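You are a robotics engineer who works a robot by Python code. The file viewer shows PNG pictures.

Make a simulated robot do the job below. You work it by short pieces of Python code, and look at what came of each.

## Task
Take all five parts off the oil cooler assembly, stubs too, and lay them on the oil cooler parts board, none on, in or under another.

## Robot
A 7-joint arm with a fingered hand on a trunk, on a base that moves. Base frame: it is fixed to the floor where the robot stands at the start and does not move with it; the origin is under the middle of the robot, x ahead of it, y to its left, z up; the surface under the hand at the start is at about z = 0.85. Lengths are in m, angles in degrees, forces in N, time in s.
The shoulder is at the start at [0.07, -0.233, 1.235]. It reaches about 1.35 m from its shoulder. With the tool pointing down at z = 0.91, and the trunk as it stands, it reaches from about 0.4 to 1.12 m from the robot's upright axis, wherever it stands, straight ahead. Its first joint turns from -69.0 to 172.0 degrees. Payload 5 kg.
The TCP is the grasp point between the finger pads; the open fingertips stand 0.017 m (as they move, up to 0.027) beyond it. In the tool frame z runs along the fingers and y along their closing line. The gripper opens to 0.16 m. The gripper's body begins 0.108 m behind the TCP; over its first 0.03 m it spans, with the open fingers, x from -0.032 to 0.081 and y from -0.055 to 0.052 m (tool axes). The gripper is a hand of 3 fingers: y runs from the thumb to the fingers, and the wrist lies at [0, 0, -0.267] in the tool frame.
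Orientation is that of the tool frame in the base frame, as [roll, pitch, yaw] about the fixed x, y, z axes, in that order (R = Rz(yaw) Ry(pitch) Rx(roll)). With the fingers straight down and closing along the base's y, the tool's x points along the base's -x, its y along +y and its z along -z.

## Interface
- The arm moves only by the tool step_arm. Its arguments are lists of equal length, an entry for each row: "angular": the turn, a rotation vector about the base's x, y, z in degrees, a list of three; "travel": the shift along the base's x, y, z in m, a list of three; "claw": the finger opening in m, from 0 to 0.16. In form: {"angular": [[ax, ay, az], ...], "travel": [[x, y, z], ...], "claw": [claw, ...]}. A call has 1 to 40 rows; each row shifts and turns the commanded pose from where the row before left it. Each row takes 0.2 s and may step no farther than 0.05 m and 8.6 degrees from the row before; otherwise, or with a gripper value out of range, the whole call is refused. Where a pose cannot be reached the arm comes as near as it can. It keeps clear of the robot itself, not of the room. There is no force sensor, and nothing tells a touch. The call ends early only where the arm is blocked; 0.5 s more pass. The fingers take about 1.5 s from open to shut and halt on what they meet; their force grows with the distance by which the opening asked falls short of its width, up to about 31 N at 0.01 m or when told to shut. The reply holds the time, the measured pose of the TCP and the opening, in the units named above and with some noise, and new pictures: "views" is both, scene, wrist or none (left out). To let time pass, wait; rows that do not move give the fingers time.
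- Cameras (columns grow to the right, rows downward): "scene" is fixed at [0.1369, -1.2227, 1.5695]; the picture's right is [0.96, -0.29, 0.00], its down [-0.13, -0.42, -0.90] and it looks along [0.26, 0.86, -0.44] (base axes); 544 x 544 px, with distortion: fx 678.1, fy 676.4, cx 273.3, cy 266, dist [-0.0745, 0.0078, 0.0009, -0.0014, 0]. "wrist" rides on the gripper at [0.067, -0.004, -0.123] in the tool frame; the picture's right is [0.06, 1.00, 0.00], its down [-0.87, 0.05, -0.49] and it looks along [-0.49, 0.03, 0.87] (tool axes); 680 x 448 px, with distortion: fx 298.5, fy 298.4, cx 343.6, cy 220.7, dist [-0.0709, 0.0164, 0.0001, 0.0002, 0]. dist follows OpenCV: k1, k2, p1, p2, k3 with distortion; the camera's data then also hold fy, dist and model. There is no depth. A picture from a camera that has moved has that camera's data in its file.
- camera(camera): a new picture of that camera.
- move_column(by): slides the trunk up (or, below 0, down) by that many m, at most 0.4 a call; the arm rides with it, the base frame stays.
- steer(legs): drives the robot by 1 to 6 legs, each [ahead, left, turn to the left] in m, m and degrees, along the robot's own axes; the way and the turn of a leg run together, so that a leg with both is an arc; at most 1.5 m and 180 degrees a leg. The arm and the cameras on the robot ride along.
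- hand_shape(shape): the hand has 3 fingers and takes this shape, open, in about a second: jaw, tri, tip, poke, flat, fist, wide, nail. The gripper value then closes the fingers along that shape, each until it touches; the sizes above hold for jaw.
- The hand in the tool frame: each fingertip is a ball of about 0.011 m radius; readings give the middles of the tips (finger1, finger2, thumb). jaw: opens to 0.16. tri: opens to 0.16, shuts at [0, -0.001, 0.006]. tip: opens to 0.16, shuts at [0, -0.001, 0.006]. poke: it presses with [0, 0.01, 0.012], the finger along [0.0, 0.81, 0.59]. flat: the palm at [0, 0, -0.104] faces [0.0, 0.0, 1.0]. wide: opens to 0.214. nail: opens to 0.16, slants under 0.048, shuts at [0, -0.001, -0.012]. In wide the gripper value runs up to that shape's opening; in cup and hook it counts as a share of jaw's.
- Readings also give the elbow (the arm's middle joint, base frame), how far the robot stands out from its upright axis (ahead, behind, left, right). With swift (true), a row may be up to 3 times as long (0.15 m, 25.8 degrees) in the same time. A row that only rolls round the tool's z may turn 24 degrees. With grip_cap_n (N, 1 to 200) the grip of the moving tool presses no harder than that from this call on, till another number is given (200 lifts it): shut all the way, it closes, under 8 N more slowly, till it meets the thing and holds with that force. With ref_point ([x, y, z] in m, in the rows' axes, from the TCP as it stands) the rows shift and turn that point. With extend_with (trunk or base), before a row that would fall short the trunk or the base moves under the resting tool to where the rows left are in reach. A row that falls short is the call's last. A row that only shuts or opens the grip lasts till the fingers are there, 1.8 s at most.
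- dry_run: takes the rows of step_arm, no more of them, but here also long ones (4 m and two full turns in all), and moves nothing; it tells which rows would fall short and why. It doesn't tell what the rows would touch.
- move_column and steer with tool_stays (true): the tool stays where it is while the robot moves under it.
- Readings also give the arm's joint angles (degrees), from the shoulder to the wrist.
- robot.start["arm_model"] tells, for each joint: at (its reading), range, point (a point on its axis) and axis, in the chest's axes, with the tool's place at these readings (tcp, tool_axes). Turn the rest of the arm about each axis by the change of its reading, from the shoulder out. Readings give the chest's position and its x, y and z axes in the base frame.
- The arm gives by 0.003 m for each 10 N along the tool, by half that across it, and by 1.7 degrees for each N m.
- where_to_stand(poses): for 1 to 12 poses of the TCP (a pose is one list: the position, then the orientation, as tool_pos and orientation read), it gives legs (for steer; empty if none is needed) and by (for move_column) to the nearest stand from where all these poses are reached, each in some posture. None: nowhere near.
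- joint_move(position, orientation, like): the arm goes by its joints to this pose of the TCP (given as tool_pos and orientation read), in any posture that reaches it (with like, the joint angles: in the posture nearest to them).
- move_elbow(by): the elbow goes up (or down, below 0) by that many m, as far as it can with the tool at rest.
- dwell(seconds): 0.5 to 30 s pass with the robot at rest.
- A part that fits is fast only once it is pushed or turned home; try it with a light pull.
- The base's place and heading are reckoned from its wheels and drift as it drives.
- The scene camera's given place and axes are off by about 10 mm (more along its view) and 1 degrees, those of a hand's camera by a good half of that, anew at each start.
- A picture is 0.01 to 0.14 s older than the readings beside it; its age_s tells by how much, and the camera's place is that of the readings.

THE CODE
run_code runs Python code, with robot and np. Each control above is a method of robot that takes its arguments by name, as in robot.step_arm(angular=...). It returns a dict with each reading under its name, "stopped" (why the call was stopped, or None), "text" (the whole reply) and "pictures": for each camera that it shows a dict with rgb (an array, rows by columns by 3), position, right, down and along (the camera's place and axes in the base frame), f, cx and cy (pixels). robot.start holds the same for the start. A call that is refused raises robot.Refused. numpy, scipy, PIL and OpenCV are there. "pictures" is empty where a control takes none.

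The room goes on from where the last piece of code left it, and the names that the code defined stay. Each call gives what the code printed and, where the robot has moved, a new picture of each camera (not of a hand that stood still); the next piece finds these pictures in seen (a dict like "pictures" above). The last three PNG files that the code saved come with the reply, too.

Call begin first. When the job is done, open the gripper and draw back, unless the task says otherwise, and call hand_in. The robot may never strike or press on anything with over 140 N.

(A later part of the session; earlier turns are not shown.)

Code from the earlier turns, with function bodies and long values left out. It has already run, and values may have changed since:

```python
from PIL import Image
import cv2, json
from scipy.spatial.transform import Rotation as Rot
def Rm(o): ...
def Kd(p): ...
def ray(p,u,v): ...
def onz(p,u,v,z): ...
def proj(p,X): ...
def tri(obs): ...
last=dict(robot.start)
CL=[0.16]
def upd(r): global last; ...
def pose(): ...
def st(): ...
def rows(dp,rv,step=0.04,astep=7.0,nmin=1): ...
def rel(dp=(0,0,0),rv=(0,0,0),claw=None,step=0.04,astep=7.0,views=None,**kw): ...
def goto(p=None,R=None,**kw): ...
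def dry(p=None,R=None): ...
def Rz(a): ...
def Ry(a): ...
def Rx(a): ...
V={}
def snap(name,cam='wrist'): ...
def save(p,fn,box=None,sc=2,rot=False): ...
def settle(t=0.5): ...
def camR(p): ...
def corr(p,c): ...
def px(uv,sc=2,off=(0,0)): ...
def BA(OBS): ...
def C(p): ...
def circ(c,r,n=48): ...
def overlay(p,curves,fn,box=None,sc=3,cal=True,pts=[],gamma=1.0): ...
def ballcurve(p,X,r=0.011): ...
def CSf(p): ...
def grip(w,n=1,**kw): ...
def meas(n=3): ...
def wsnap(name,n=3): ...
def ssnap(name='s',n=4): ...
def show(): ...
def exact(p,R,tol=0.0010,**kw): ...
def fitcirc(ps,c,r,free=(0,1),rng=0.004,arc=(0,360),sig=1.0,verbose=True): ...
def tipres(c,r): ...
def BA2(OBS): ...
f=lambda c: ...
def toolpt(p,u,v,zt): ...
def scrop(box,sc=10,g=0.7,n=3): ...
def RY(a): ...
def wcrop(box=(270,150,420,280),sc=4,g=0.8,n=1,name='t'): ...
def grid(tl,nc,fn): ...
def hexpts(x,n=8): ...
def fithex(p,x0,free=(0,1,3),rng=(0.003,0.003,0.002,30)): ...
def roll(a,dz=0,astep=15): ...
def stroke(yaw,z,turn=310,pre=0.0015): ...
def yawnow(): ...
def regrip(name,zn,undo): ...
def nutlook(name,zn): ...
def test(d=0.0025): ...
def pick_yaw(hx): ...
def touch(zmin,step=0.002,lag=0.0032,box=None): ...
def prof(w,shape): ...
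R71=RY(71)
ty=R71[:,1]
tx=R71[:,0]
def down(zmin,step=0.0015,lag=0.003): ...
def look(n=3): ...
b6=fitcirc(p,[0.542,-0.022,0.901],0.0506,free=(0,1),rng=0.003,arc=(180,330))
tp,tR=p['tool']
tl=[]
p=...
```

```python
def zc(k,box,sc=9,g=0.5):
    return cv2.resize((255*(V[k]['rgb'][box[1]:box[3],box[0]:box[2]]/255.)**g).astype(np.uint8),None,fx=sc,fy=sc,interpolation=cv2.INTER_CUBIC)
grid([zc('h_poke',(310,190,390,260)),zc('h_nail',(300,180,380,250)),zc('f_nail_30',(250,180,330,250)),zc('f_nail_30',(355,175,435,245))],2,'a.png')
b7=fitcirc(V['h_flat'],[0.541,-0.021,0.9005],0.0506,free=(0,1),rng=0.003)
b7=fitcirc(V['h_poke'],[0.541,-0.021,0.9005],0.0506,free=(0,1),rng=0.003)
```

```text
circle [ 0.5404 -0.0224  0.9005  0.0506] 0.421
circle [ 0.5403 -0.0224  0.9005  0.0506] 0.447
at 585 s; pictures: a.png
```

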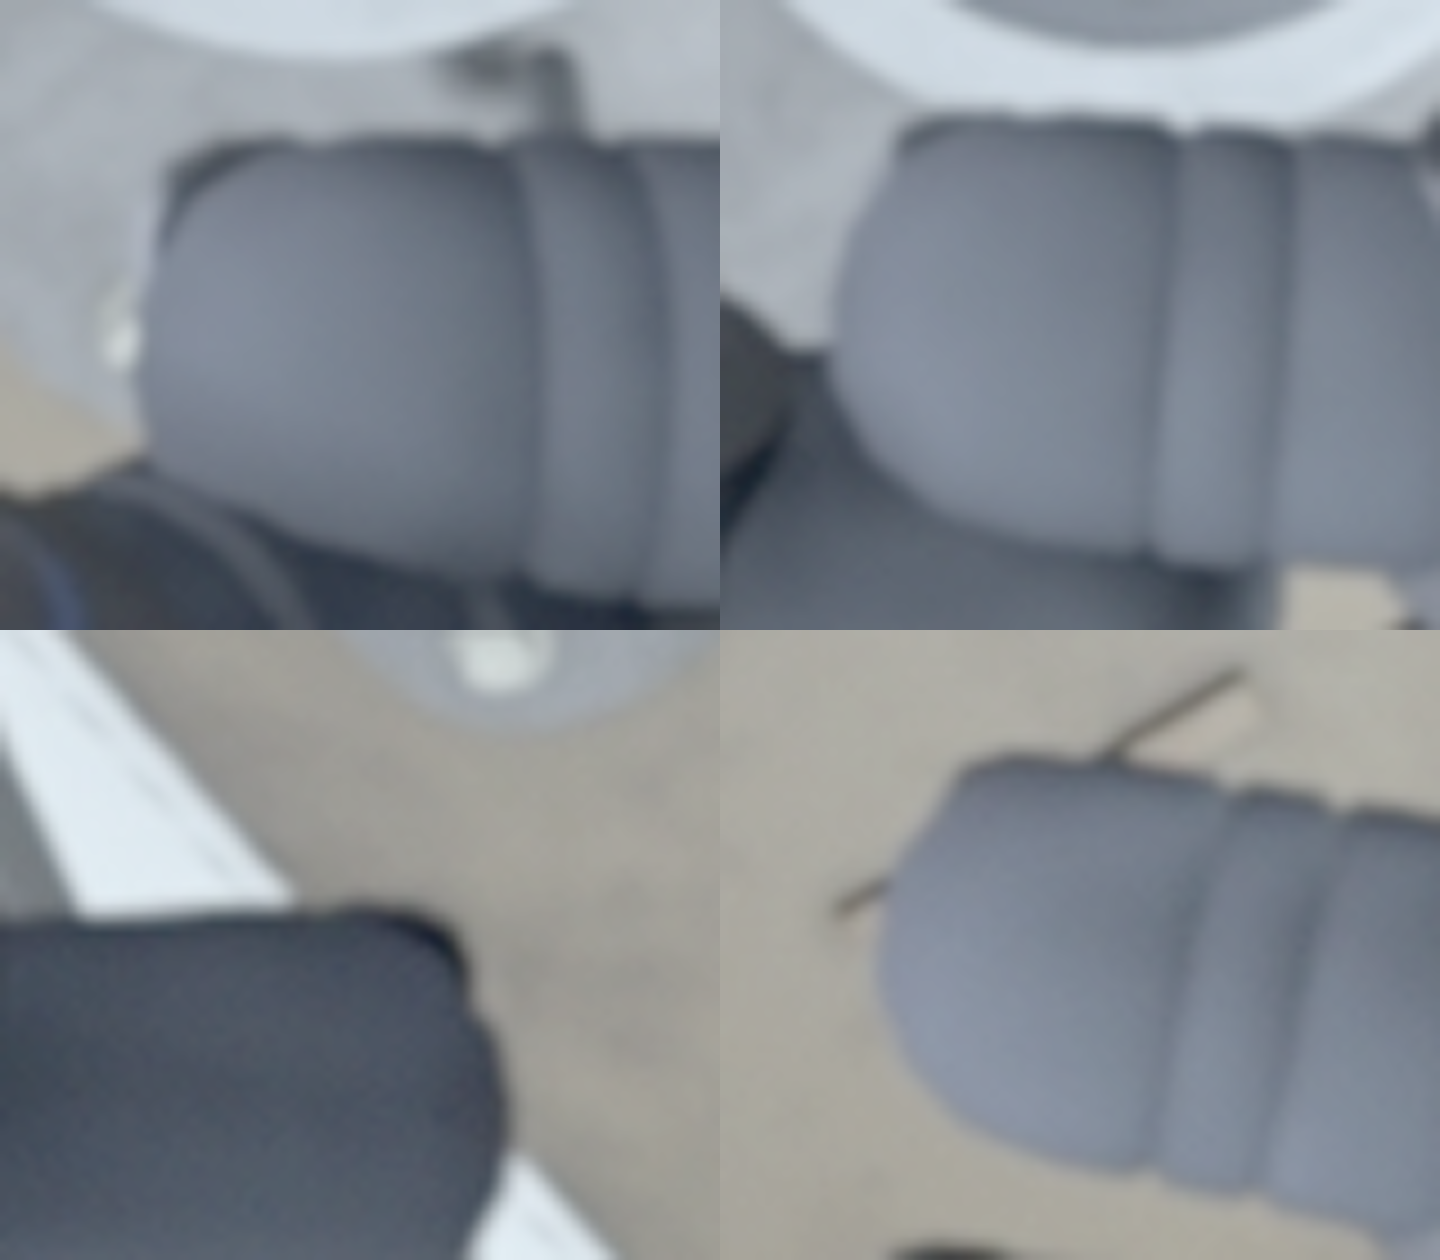

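```python
RC=np.array([0.5403,-0.0222])
grip(0.058,grip_cap_n=200)
goto(np.r_[RC,0.98]+0.0025*ty,R71,step=0.015)
exact(np.r_[RC,0.926]+0.0025*ty,R71,step=0.006,tol=0.0008)
def bosstool(name='t',n=3,arc=(180,330)):
    p=wsnap(name,n); b=fitcirc(p,[*RC,0.9005],0.0506,free=(0,1),rng=0.004,arc=arc,verbose=False); tp,tR=p['tool']
    print('boss',b[:3],'in tool',tR.T@(b[:3]-tp)); return b
bosstool()
cmd=down(0.911,step=0.002,lag=0.0032)
bosstool()
def rep(tag=''): print(tag,last['opening'],last['tool_pos'],last['orientation'],last['fingertips'])
tl=[]
for w in (0.050,0.044,0.038):
    grip(w,grip_cap_n=10); settle(); rep(w)
tl.append(look()); bosstool()
grid(tl,1,'a.png')
```

```text
t 596.5 pos [0.5373, -0.0213, 0.9242] ori [180.0, -0.2, -108.9] open 0.0569 q [122.5, 18.8, -120.9, 130.8, -56.4, 11.4, 35.8]
boss [ 0.542  -0.0218  0.9005] in tool [-0.0011 -0.0046  0.0237]
cmd 0.9222 [0.5375, -0.0212, 0.9242] [180.0, -0.2, -108.9] 0.0569 [[0.0147, 0.0396, 0.0065], [-0.0148, 0.0387, 0.007], [0.0007, -0.0409, 0.0047]]
cmd 0.9202 [0.5372, -0.023, 0.9213] [180.0, -0.2, -108.9] 0.0569 [[0.0147, 0.0396, 0.0065], [-0.0148, 0.0387, 0.007], [0.0007, -0.0409, 0.0047]]
cmd 0.9182 [0.5375, -0.0212, 0.9207] [179.9, -0.2, -108.9] 0.0578 [[0.0147, 0.0396, 0.0065], [-0.0157, 0.0383, 0.0058], [0.0004, -0.0411, 0.0049]]
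cmd 0.9162 [0.5375, -0.0212, 0.9206] [179.7, 0.0, -109.0] 0.0582 [[0.0147, 0.0396, 0.0065], [-0.0157, 0.0383, 0.0058], [0.0004, -0.0411, 0.0049]]
touch
boss [ 0.5399 -0.0208  0.9005] in tool [-0.0011 -0.0022  0.0201]
0.05 0.0484 [0.5382, -0.0203, 0.9194] [180.0, 0.1, -109.2] [[0.0152, 0.0342, 0.0058], [-0.0145, 0.0337, 0.0057], [0.0001, -0.036, 0.0055]]
0.044 0.0443 [0.538, -0.0203, 0.9195] [-179.9, 0.0, -109.4] [[0.0145, 0.0323, 0.0065], [-0.0151, 0.031, 0.0056], [0.0005, -0.0338, 0.0048]]
0.038 0.0378 [0.5378, -0.0207, 0.9199] [179.9, -0.1, -109.4] [[0.0152, 0.0289, 0.0058], [-0.015, 0.0282, 0.0061], [-0.0002, -0.0303, 0.0045]]
boss [ 0.5413 -0.0213  0.9005] in tool [-0.0006 -0.0036  0.0194]
at 605 s; pictures: scene, wrist, a.png
```

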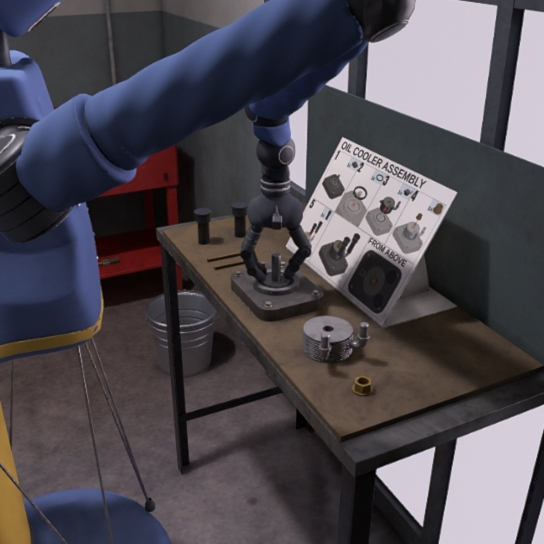

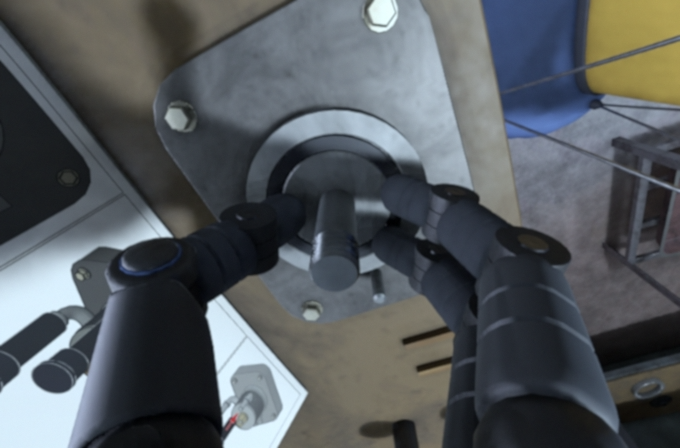

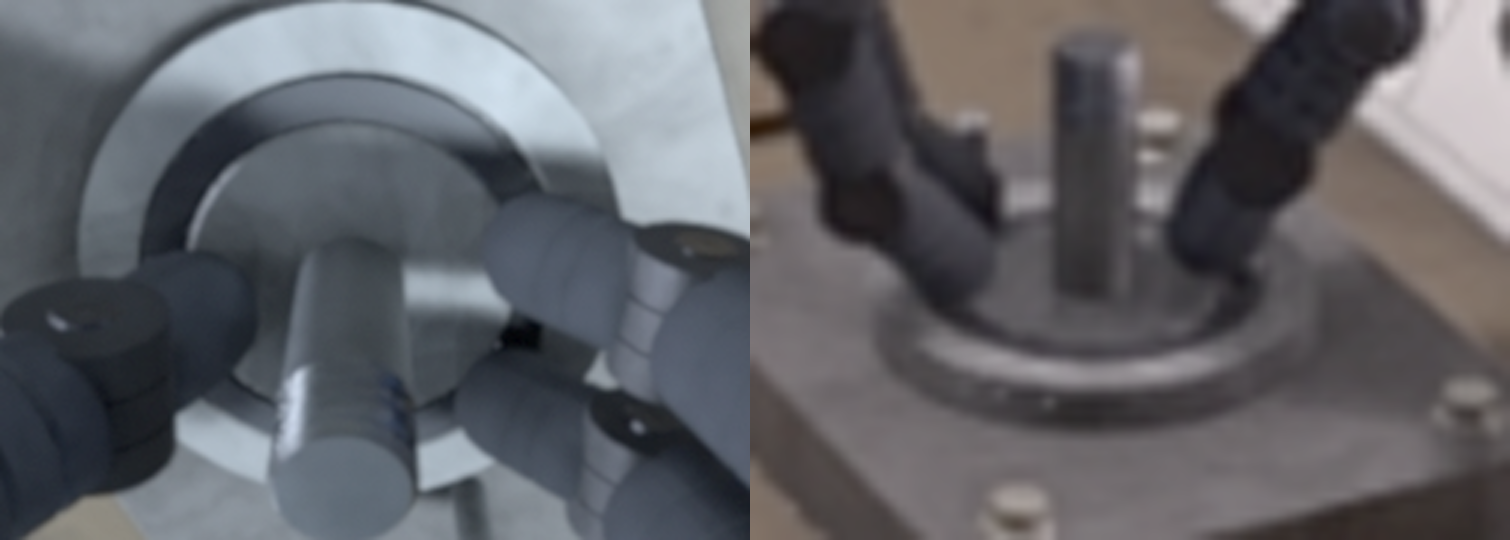

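```python
rel([0,0,0.012],step=0.003); grip(0.058,grip_cap_n=200)
def rolled(R,a):
    # a>0: thumb side goes down
    for s_ in (1,-1):
        R2=Rot.from_rotvec(s_*abs(a)*R[:,0],degrees=True).as_matrix()@R
        if (R2[2,1]-R[2,1])*a>0: return R2
    return R
R3=rolled(R71,3.0); print(R3)
RC=np.array([0.5408,-0.0217])
def thumbr():
    tp,tR=pose(); b=tp+tR@np.array(last['fingertips'][2]); return np.r_[-(b[:2]-RC)@ty[:2],(b[:2]-RC)@tx[:2],b[2]]
exact(np.r_[RC,0.927]+0.002*ty,R3,step=0.004,tol=0.0008)
bosstool(); print('thumb',thumbr())
cmd=down(0.913,step=0.002,lag=0.0025); print('thumb',thumbr())
tl=[look()]
for w in (0.050,0.044,0.038):
    grip(w,grip_cap_n=8); settle(); rep(w); print('thumb',thumbr())
tl.append(look()); bosstool()
grid(tl,1,'a.png')
```

```text
[[-0.3256 -0.9442 -0.0495]
 [-0.9455  0.3251  0.017 ]
 [ 0.      0.0523 -0.9986]]
t 611.4 pos [0.5383, -0.0212, 0.9269] ori [177.1, 0.0, -108.8] open 0.0576 q [122.2, 20.1, -120.6, 129.6, -55.9, 14.3, 34.0]
boss [ 0.5392 -0.0214  0.9005] in tool [-0.0001 -0.0023  0.0263]
thumb [ 0.038  -0.0001  0.9192]
cmd 0.9249 [0.5398, -0.0213, 0.9249] [177.1, 0.0, -108.8] 0.0576 [[0.0147, 0.0386, 0.005], [-0.0151, 0.0386, 0.0064], [-0.0003, -0.0409, 0.0056]]
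cmd 0.9229 [0.5391, -0.0209, 0.9233] [177.1, 0.0, -108.8] 0.0576 [[0.0147, 0.0386, 0.005], [-0.0151, 0.0386, 0.0064], [-0.0003, -0.0409, 0.0056]]
cmd 0.9209 [0.5391, -0.0199, 0.9218] [177.2, 0.0, -108.8] 0.0576 [[0.0147, 0.0386, 0.005], [-0.0151, 0.0386, 0.0064], [-0.0003, -0.0409, 0.0056]]
cmd 0.9189 [0.539, -0.0196, 0.9218] [177.5, 0.1, -109.0] 0.0572 [[0.0147, 0.0386, 0.005], [-0.0151, 0.0386, 0.0064], [-0.0003, -0.0409, 0.0056]]
touch
thumb [ 0.0382 -0.0017  0.9144]
0.05 0.0489 [0.5377, -0.02, 0.9226] [177.2, 0.1, -108.9] [[0.0143, 0.0352, 0.0063], [-0.0148, 0.0348, 0.0056], [0.0003, -0.0362, 0.0052]]
thumb [ 0.0324 -0.0004  0.9156]
0.044 0.0414 [0.5376, -0.0201, 0.9224] [177.1, 0.0, -108.9] [[0.0153, 0.0322, 0.0063], [-0.0151, 0.0321, 0.0052], [0.0002, -0.0316, 0.005]]
thumb [ 0.0278 -0.0003  0.9158]
0.038 0.0372 [0.5381, -0.0203, 0.9218] [177.1, 0.0, -108.8] [[0.0152, 0.0288, 0.0058], [-0.0149, 0.0282, 0.0066], [0.0006, -0.0302, 0.0041]]
thumb [0.0269 0.0001 0.9162]
boss [ 0.5408 -0.0209  0.9005] in tool [-0.0003 -0.0038  0.0211]
at 620 s; pictures: scene, wrist, a.png
```

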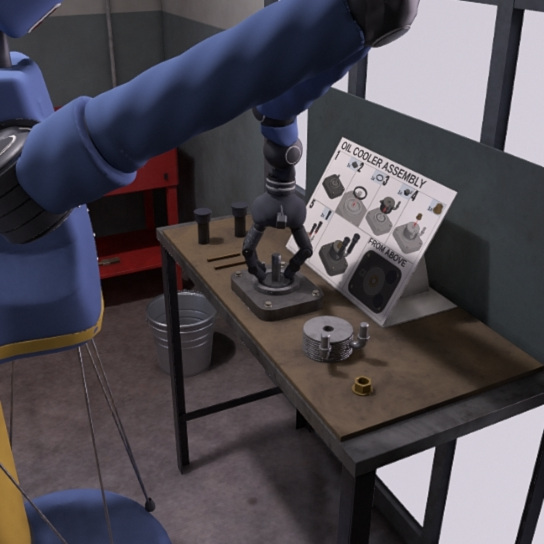

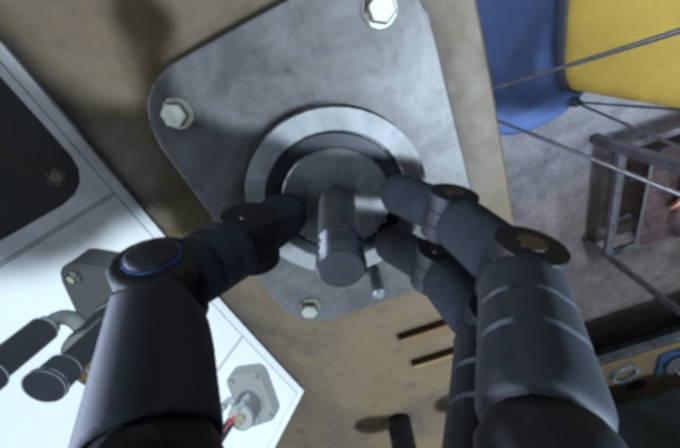

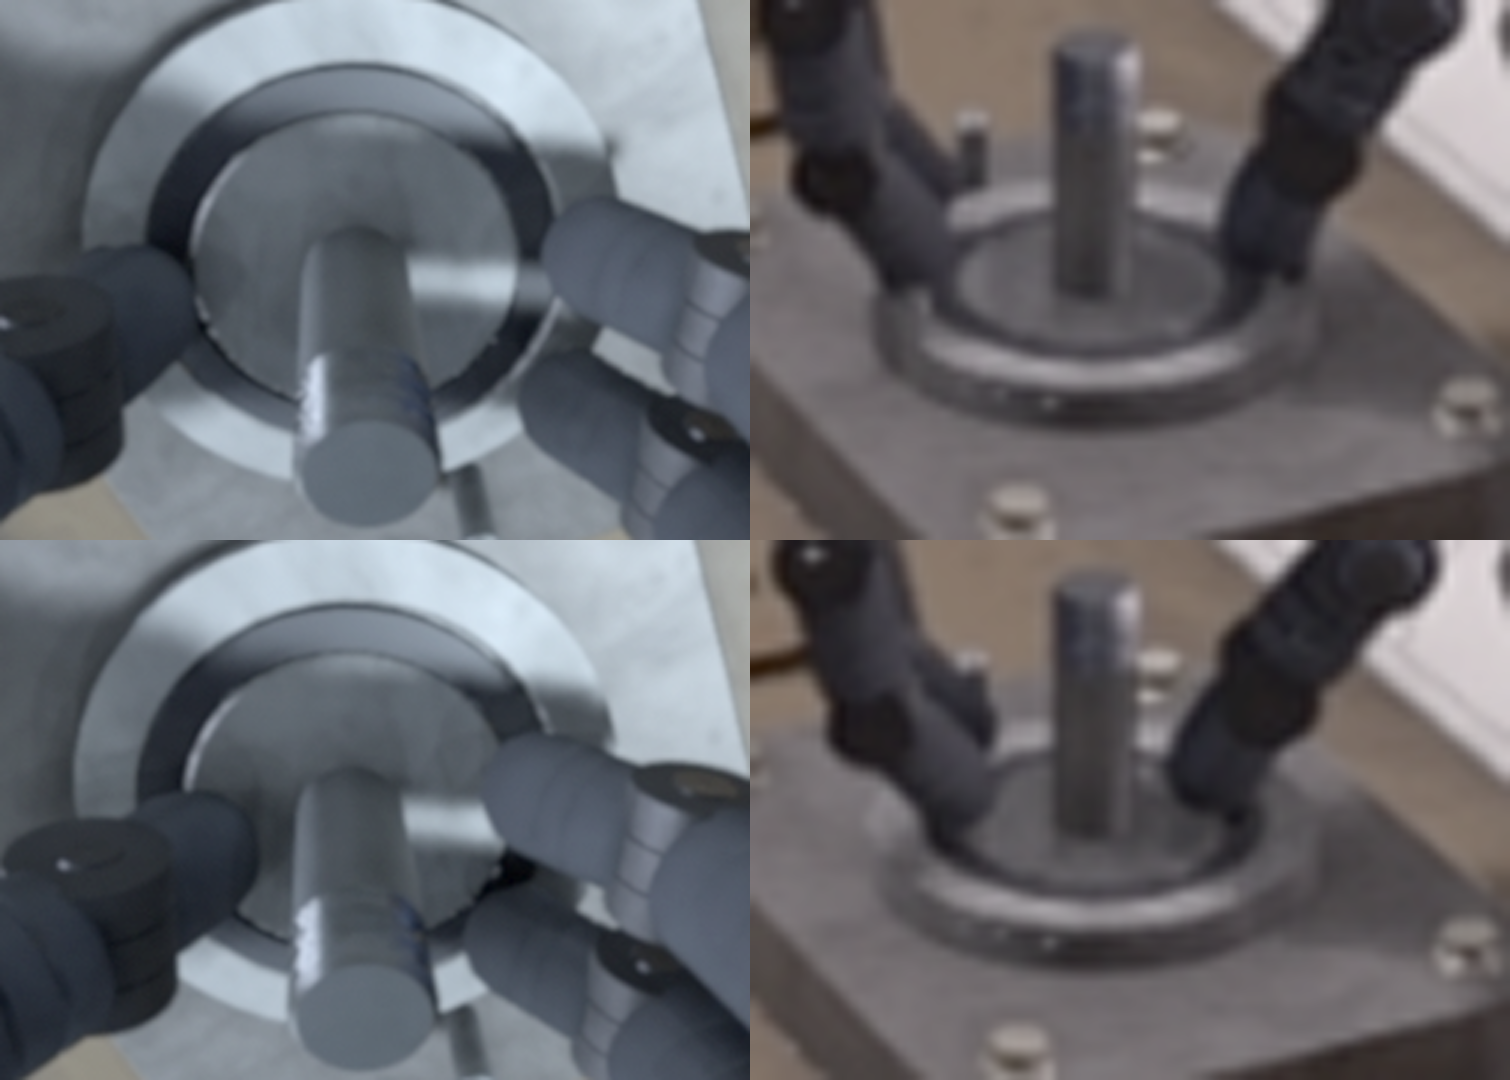

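```python
def tips():
    tp,tR=pose(); out=[]
    for f in last['fingertips']:
        b=tp+tR@np.array(f); out.append([(b[:2]-RC)@TX[:2],(b[:2]-RC)@TY[:2],b[2]-0.9])
    return np.round(np.array(out)*1000,1).tolist()
TX,TY=tx.copy(),ty.copy()
def rep(tag=''): print(tag,'open',last['opening'],last['tool_pos'],last['orientation'],'tips(mm)',tips())
def reset(w=0.058,up=0.012):
    rel([0,0,up],step=0.003); grip(w,grip_cap_n=200)
reset()
R1=rolled(R71,0.7)
exact(np.r_[RC,0.926]+0.001*TY,R1,step=0.004,tol=0.0008)
b=bosstool(); rep('above')
z=last['tool_pos'][2]
rel([0,0,0.9135-z],step=0.0015); settle(); rep('pressed')
grip(0.0,grip_cap_n=7); rep('closed')
for i in range(3): settle(0.7); rep()
tl=[look()]; bosstool(); grid(tl,1,'a.png')
```

```text
t 628.2 pos [0.5405, -0.0214, 0.9254] ori [179.3, -0.1, -109.1] open 0.0576 q [122.4, 19.3, -120.6, 130.2, -56.5, 12.5, 35.3]
boss [ 0.5404 -0.0226  0.9005] in tool [ 0.0011 -0.0006  0.0249]
above open 0.0576 [0.5405, -0.0214, 0.9254] [179.3, -0.1, -109.1] tips(mm) [[15.0, 39.7, 19.8], [-15.7, 40.2, 18.6], [0.3, -41.0, 20.4]]
pressed open 0.0579 [0.5423, -0.0224, 0.9202] [179.7, 0.0, -109.2] tips(mm) [[15.2, 37.6, 14.3], [-14.8, 38.0, 14.1], [-0.1, -41.6, 14.9]]
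closed open 0.0498 [0.5413, -0.022, 0.9197] [179.9, -0.1, -109.3] tips(mm) [[14.7, 34.6, 14.1], [-15.1, 32.3, 14.5], [0.7, -38.5, 14.4]]
 open 0.0469 [0.5406, -0.0218, 0.9199] [179.8, 0.0, -109.3] tips(mm) [[14.8, 32.2, 14.6], [-15.2, 32.0, 14.4], [0.5, -33.5, 15.5]]
 open 0.0463 [0.5403, -0.0218, 0.9196] [179.5, 0.0, -109.2] tips(mm) [[14.9, 32.4, 14.5], [-15.1, 32.3, 14.3], [-0.4, -32.0, 15.4]]
 open 0.0465 [0.5403, -0.0219, 0.9195] [179.5, 0.0, -109.2] tips(mm) [[15.0, 32.4, 14.4], [-15.4, 30.1, 14.7], [-0.3, -32.1, 15.3]]
boss [ 0.5414 -0.0208  0.9005] in tool [-0.0014 -0.0009  0.019 ]
at 633 s; pictures: scene, wrist, a.png
```

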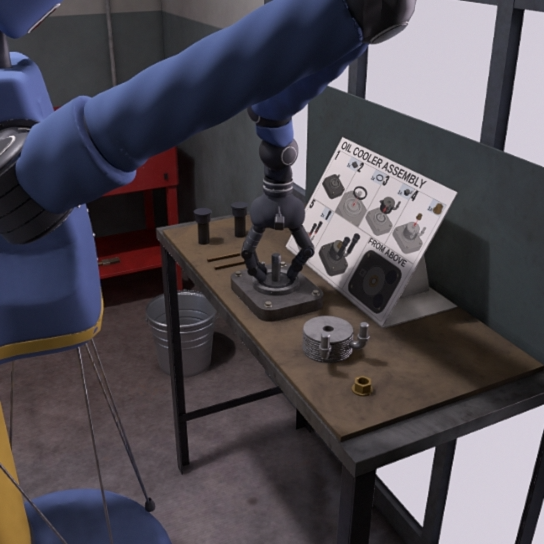

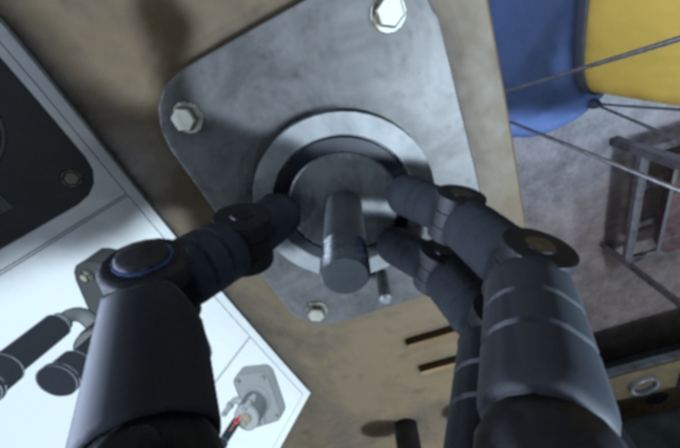

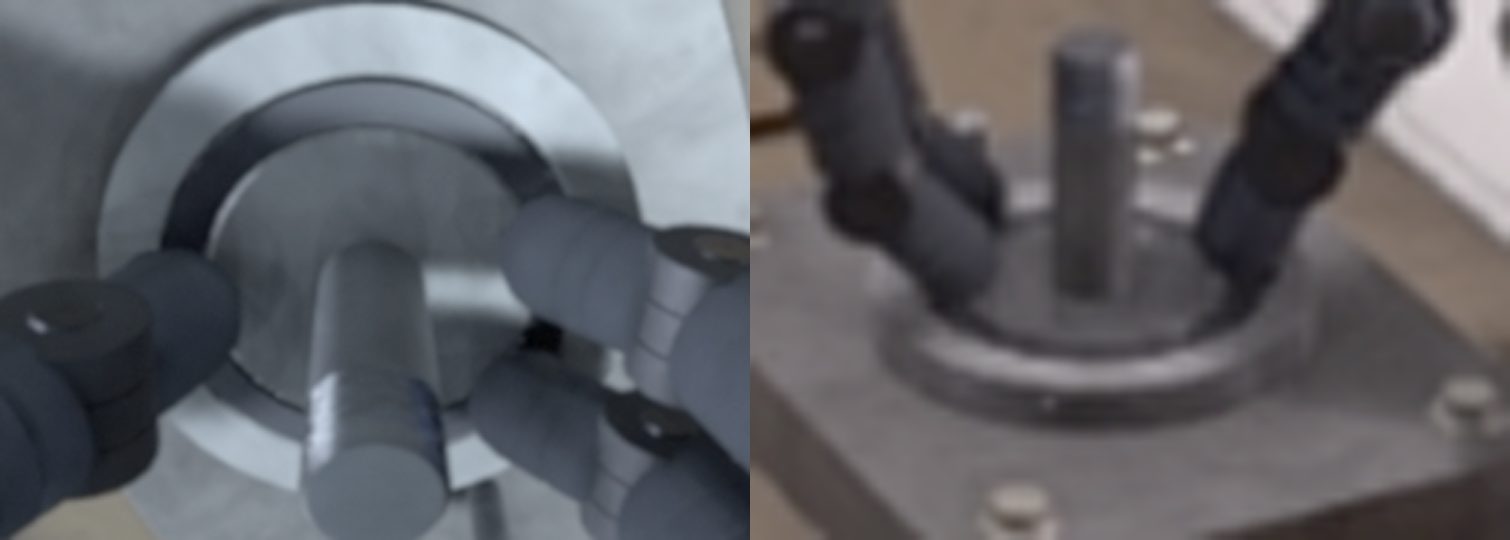

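```python
tl=[]
for i,d in enumerate((0.002,0.002,0.002,0.002,0.002,0.002)):
    rel([0,0,d],step=0.001); settle(); rep(i)
    if i in (2,4,5): tl.append(look())
grid(tl,1,'a.png'); bosstool()
```

```text
0 open 0.0446 [0.5393, -0.0214, 0.9197] [179.5, 0.1, -109.3] tips(mm) [[15.4, 32.8, 14.9], [-14.8, 29.9, 14.5], [0.7, -30.6, 16.0]]
1 open 0.0444 [0.539, -0.0218, 0.9198] [179.5, 0.0, -109.3] tips(mm) [[15.9, 33.0, 15.1], [-14.8, 30.2, 15.1], [1.1, -30.4, 16.1]]
2 open 0.0236 [0.5398, -0.0243, 0.9196] [179.5, 0.0, -109.3] tips(mm) [[18.1, 22.4, 14.0], [-11.8, 19.2, 14.3], [3.4, -25.9, 14.6]]
3 open 0.0125 [0.5393, -0.0218, 0.9221] [179.2, -0.1, -109.2] tips(mm) [[16.0, 12.3, 16.1], [-14.3, 8.0, 16.7], [0.6, -18.9, 19.2]]
4 open 0.0111 [0.539, -0.0216, 0.9229] [179.2, 0.0, -109.2] tips(mm) [[15.9, 12.7, 16.9], [-14.7, 7.9, 17.1], [0.5, -18.5, 20.0]]
5 open 0.0104 [0.5396, -0.0216, 0.9254] [179.3, -0.1, -109.2] tips(mm) [[15.4, 13.6, 18.2], [-14.9, 7.3, 19.5], [0.3, -19.1, 22.6]]
boss [ 0.542  -0.0224  0.9005] in tool [-0.0001 -0.0028  0.0249]
at 643 s; pictures: scene, wrist, a.png
```

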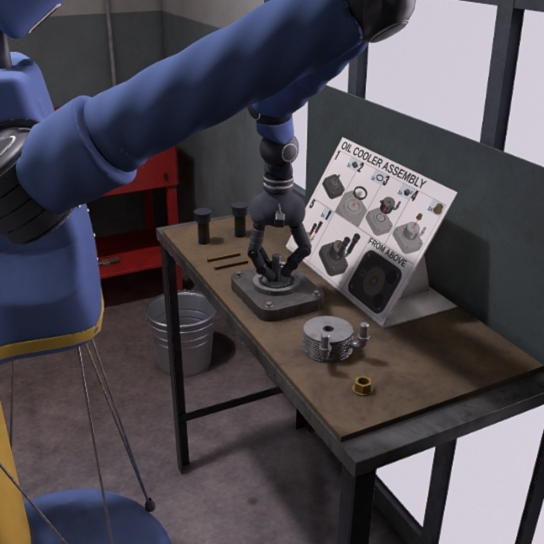

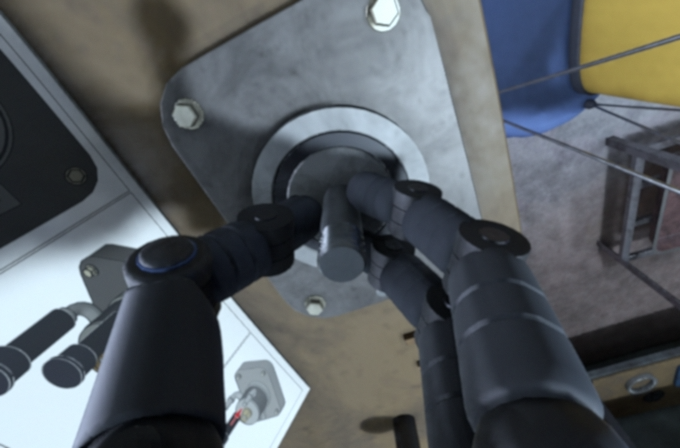

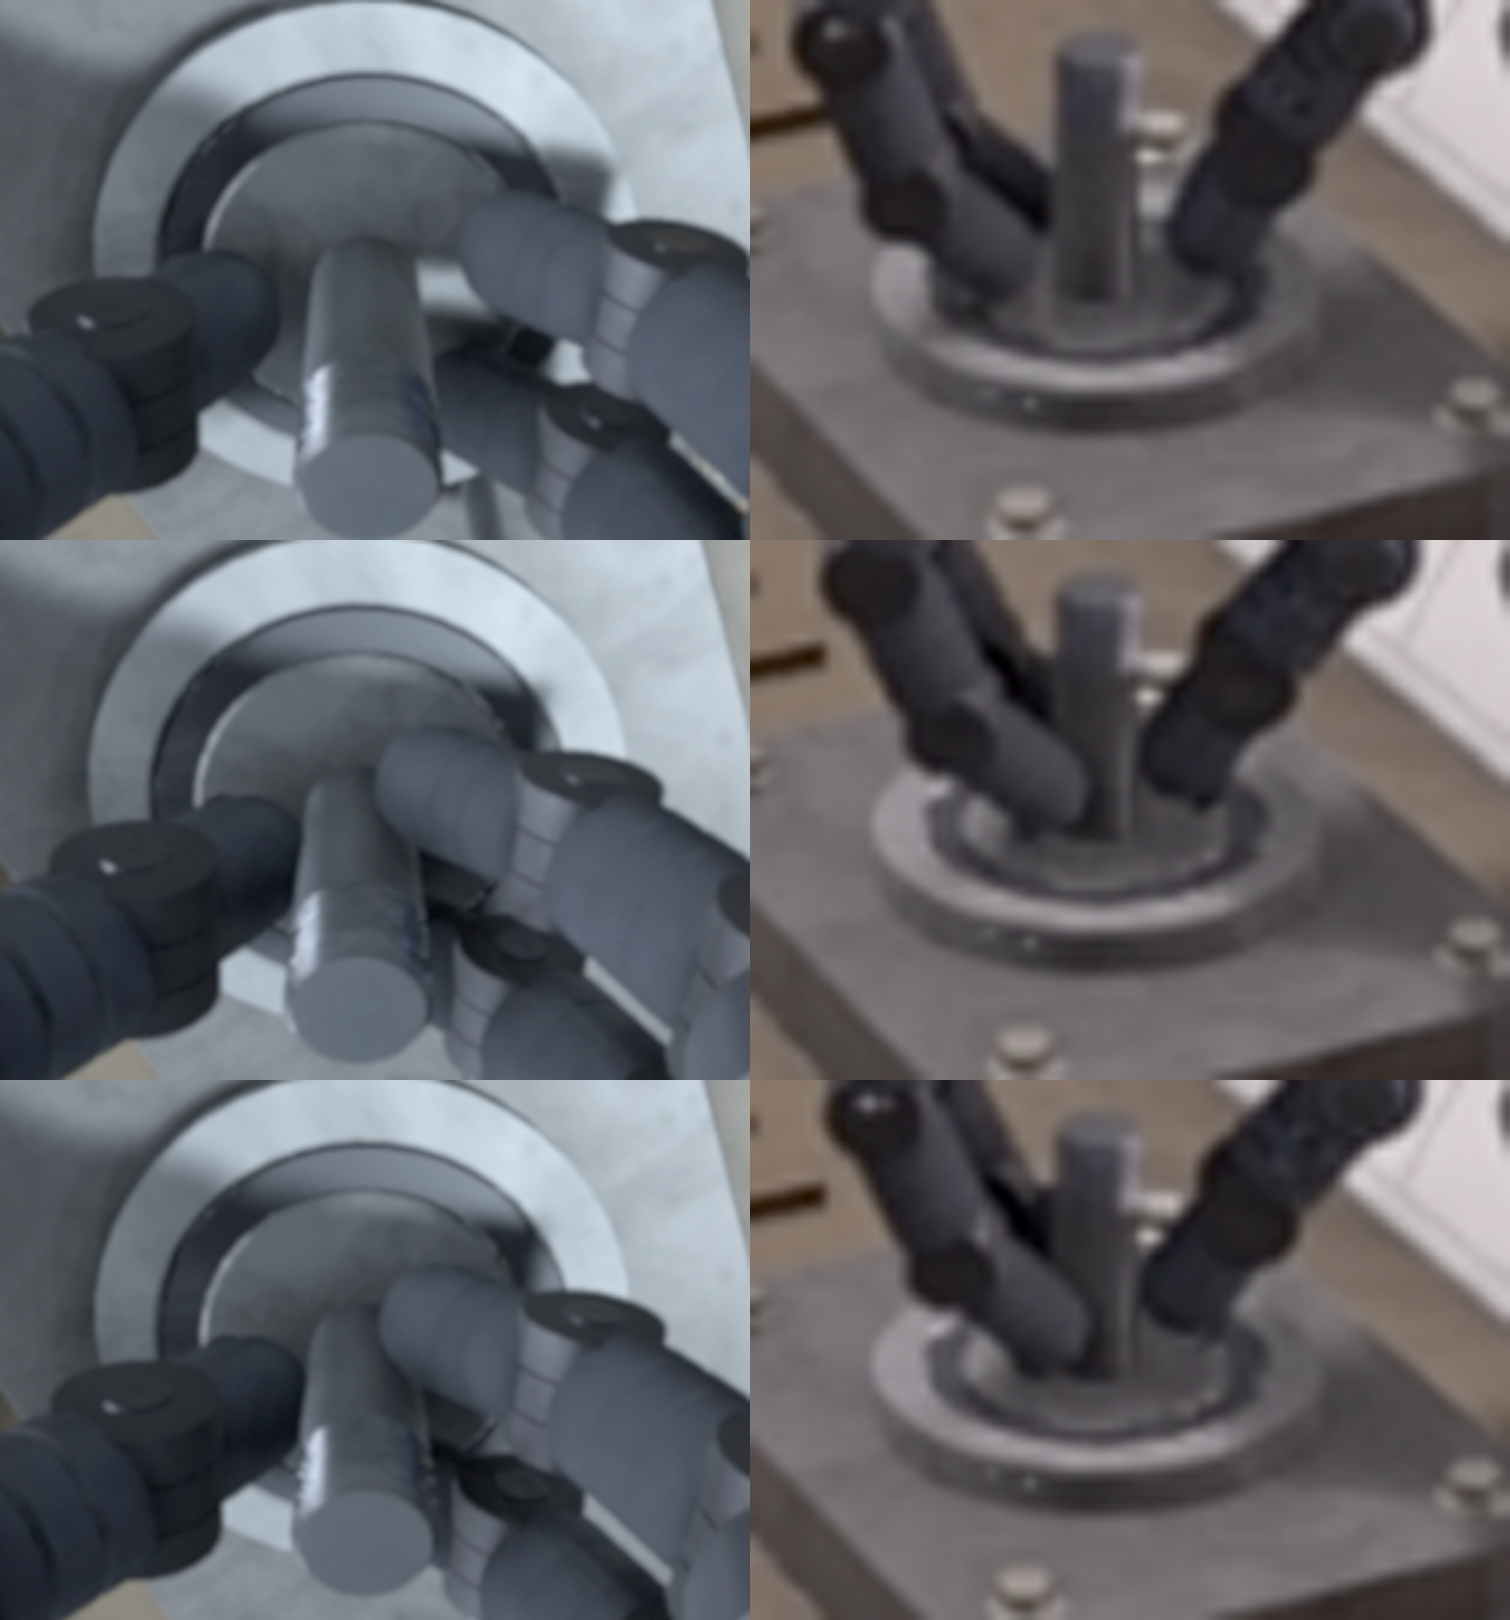

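```python
grip(0.03,grip_cap_n=200); reset(up=0.006)
b=bosstool(); RC=np.array([0.5410,-0.0220])
R4=rolled(R71,4.0)
exact(np.r_[RC,0.928]+0.001*TY,R4,step=0.004,tol=0.0008)
b=bosstool(); rep('above')
z=last['tool_pos'][2]
rel([0,0,0.9150-z],step=0.0015); settle(); rep('pressed')
for w in (0.054,0.050,0.046,0.042,0.038):
    grip(w,grip_cap_n=14); settle(); rep(w)
tl=[look()]; bosstool(); grid(tl,1,'a.png')
```

```text
boss [ 0.541  -0.023   0.9005] in tool [-0.0004  0.0006  0.033 ]
t 648.2 pos [0.5399, -0.0216, 0.9279] ori [176.0, 0.2, -108.7] open 0.0582 q [122.2, 20.5, -120.9, 129.0, -55.2, 15.6, 33.2]
boss [ 0.5414 -0.0217  0.9005] in tool [-0.0002 -0.0034  0.0272]
above open 0.0582 [0.5399, -0.0216, 0.9279] [176.0, 0.2, -108.7] tips(mm) [[15.4, 40.9, 24.7], [-14.6, 40.2, 23.9], [-0.6, -39.1, 20.4]]
pressed open 0.056 [0.5417, -0.0198, 0.9217] [177.7, 0.2, -109.0] tips(mm) [[12.9, 39.8, 17.3], [-17.1, 38.9, 16.5], [-1.4, -38.6, 15.6]]
0.054 open 0.0551 [0.5415, -0.0198, 0.9215] [177.5, 0.2, -109.0] tips(mm) [[12.8, 37.5, 17.2], [-17.2, 37.4, 17.4], [-2.0, -39.0, 15.2]]
0.05 open 0.048 [0.5401, -0.0196, 0.9211] [177.1, 0.1, -109.1] tips(mm) [[13.3, 37.1, 16.4], [-16.9, 36.7, 16.7], [-1.8, -32.6, 15.0]]
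0.046 open 0.0467 [0.5408, -0.0193, 0.9221] [177.1, 0.0, -109.1] tips(mm) [[11.8, 34.6, 17.8], [-17.8, 35.1, 17.9], [-2.3, -33.2, 16.0]]
0.042 open 0.042 [0.5422, -0.0209, 0.9214] [177.2, 0.1, -109.2] tips(mm) [[13.1, 30.6, 16.7], [-17.3, 30.1, 16.9], [-0.9, -33.8, 15.4]]
0.038 open 0.0386 [0.5403, -0.0206, 0.922] [177.0, 0.2, -109.0] tips(mm) [[14.7, 30.4, 16.4], [-17.1, 30.8, 17.2], [-0.6, -28.5, 16.3]]
boss [ 0.5407 -0.0225  0.9005] in tool [ 0.0018 -0.0022  0.0214]
at 657 s; pictures: scene, wrist, a.png
```

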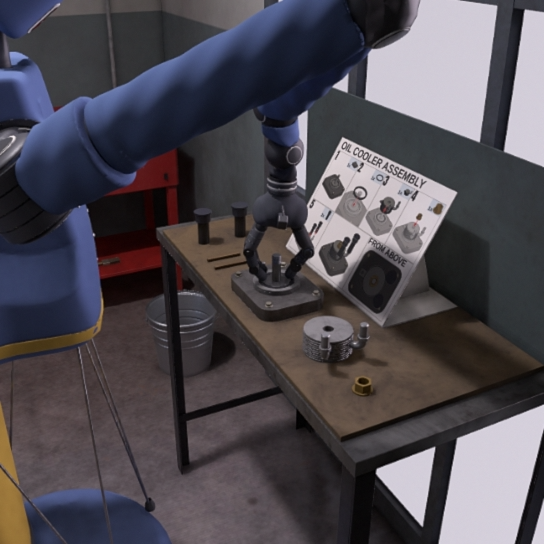

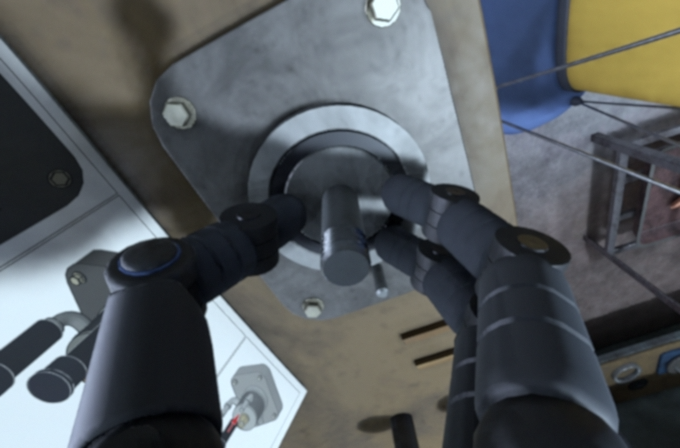

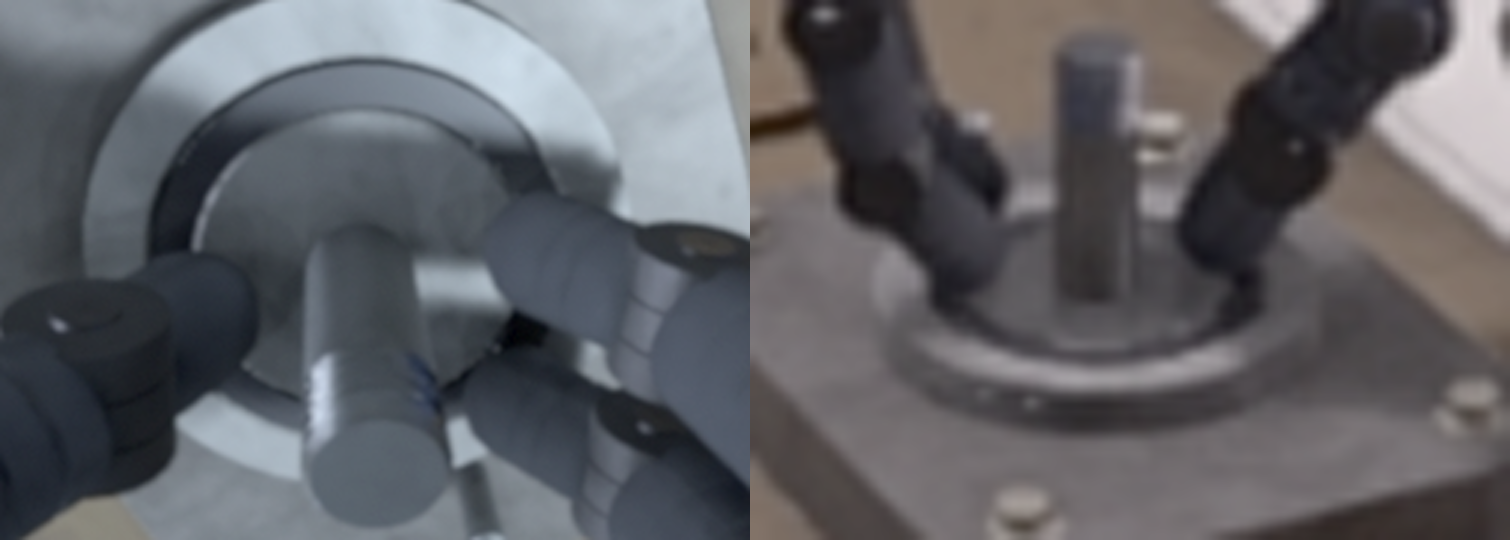

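```python
def thumbcatch(cap=4):
    exact(np.r_[RC,0.928]+0.001*TY,R4,step=0.004,tol=0.001)
    bosstool(); rep('above')
    z=last['tool_pos'][2]
    rel([0,0,0.9150-z],step=0.0015); settle(); rep('pressed')
    for w in (0.054,0.050,0.046):
        grip(w,grip_cap_n=12); settle(); rep(w)
        if tips()[2][1]>-34.2: break
reset(up=0.014)
thumbcatch()
grip(0.0,grip_cap_n=4); rep('shut')
for i in range(3): settle(1.0); rep()
tl=[look()]
for i,d in enumerate((0.003,0.003,0.002,0.002)):
    rel([0,0,d],step=0.001); settle(); rep(i)
tl.append(look()); grid(tl,1,'a.png'); bosstool()
```

```text
t 660.3 pos [0.5399, -0.0208, 0.928] ori [176.1, 0.1, -108.9] open 0.0572 q [122.0, 20.7, -120.6, 128.9, -55.6, 15.6, 33.2]
boss [ 0.5409 -0.0224  0.9005] in tool [ 0.0013 -0.0033  0.0273]
above open 0.0572 [0.5399, -0.0208, 0.928] [176.1, 0.1, -108.9] tips(mm) [[15.1, 40.3, 24.7], [-15.8, 40.9, 24.4], [-1.8, -39.9, 20.2]]
pressed open 0.0566 [0.5407, -0.0209, 0.9223] [177.1, 0.1, -108.9] tips(mm) [[14.9, 39.5, 18.3], [-16.0, 40.0, 18.0], [-0.9, -39.2, 14.8]]
0.054 open 0.053 [0.5403, -0.0223, 0.9217] [176.8, 0.2, -109.0] tips(mm) [[15.1, 38.3, 18.9], [-13.6, 37.9, 16.9], [1.0, -36.3, 15.7]]
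0.05 open 0.0495 [0.5398, -0.0218, 0.9213] [176.7, 0.3, -109.0] tips(mm) [[15.4, 37.6, 16.9], [-15.1, 37.0, 17.0], [1.6, -34.6, 14.9]]
0.046 open 0.0462 [0.5403, -0.0219, 0.9217] [176.7, 0.1, -109.1] tips(mm) [[15.4, 34.6, 16.5], [-15.2, 35.0, 17.3], [-0.1, -34.1, 14.6]]
shut open 0.0223 [0.5404, -0.0225, 0.921] [176.7, -0.1, -109.0] tips(mm) [[15.3, 12.6, 15.0], [-14.7, 10.5, 15.4], [0.6, -33.1, 13.9]]
 open 0.0229 [0.5404, -0.0225, 0.9209] [176.7, -0.1, -109.0] tips(mm) [[15.3, 12.6, 14.9], [-14.7, 10.5, 15.3], [0.6, -33.1, 13.8]]
 open 0.0229 [0.5404, -0.0225, 0.9209] [176.7, -0.1, -109.0] tips(mm) [[15.3, 12.6, 14.9], [-14.7, 10.5, 15.3], [0.6, -33.1, 13.8]]
 open 0.0229 [0.5404, -0.0225, 0.9209] [176.7, -0.1, -109.0] tips(mm) [[15.3, 12.6, 14.9], [-14.7, 10.5, 15.3], [0.6, -33.1, 13.8]]
0 open 0.0229 [0.5405, -0.0223, 0.9212] [176.4, -0.3, -109.1] tips(mm) [[15.1, 12.6, 15.3], [-14.9, 10.5, 15.6], [0.4, -33.1, 13.9]]
1 open 0.0225 [0.5399, -0.0232, 0.9226] [176.0, -0.2, -109.2] tips(mm) [[16.9, 12.3, 15.9], [-13.9, 10.8, 17.1], [2.2, -33.8, 15.4]]
2 open 0.0222 [0.5415, -0.0219, 0.9248] [176.0, -0.2, -109.2] tips(mm) [[15.2, 12.3, 19.3], [-15.7, 9.7, 19.3], [-0.2, -34.2, 16.8]]
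3 open 0.0224 [0.5413, -0.0235, 0.9255] [176.0, -0.2, -109.2] tips(mm) [[16.8, 12.0, 20.0], [-14.1, 9.4, 20.0], [1.4, -34.5, 17.5]]
boss [ 0.5416 -0.0213  0.9005] in tool [-0.0023 -0.0013  0.025 ]
at 678 s; pictures: scene, wrist, a.png
```

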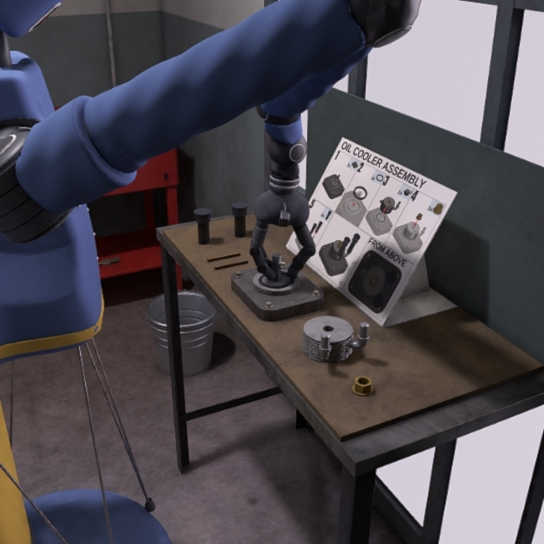

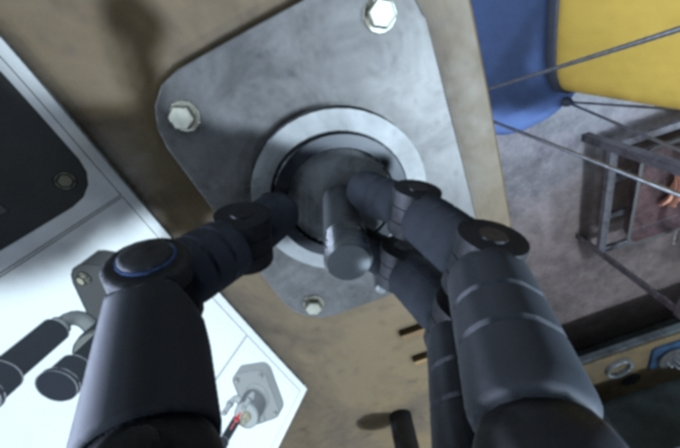

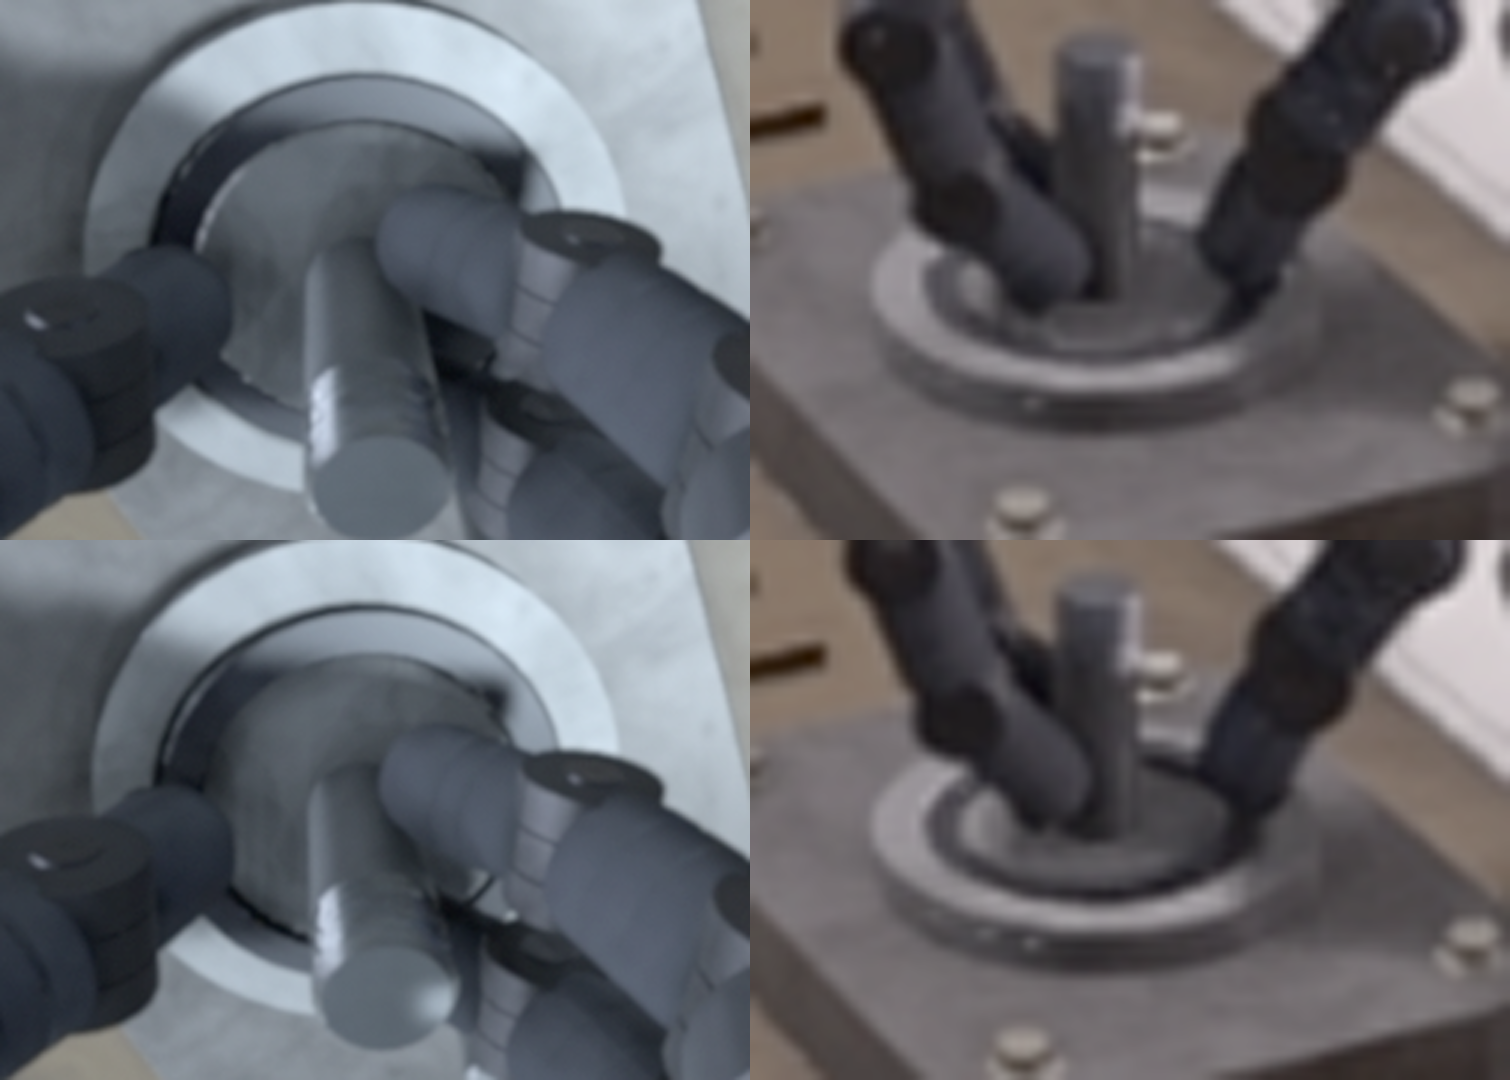

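```python
tl=[]
for i in range(4):
    rel([0,0,0.0025],step=0.0007); settle(); rep(i)
    if i in (1,3): tl.append(look())
    if tips()[2][1]>-27: print('slipped'); break
if not tl or i not in (1,3): tl.append(look())
grid(tl,1,'a.png')
```

```text
0 open 0.0222 [0.5401, -0.0232, 0.9299] [176.0, -0.2, -109.0] tips(mm) [[16.3, 12.0, 23.3], [-14.0, 10.7, 24.4], [0.9, -33.7, 22.1]]
1 open 0.0217 [0.5411, -0.0224, 0.9327] [176.0, -0.2, -109.1] tips(mm) [[15.1, 11.4, 26.1], [-15.1, 10.0, 27.2], [0.9, -34.3, 25.5]]
2 open 0.0216 [0.5399, -0.0222, 0.9352] [176.0, -0.2, -109.1] tips(mm) [[15.3, 12.6, 28.6], [-14.9, 11.1, 29.7], [1.1, -33.1, 28.0]]
3 open 0.0224 [0.5395, -0.0234, 0.9349] [176.0, -0.2, -109.1] tips(mm) [[17.9, 13.2, 28.8], [-13.6, 11.1, 29.4], [1.7, -31.4, 27.2]]
at 686 s; pictures: scene, wrist, a.png
```

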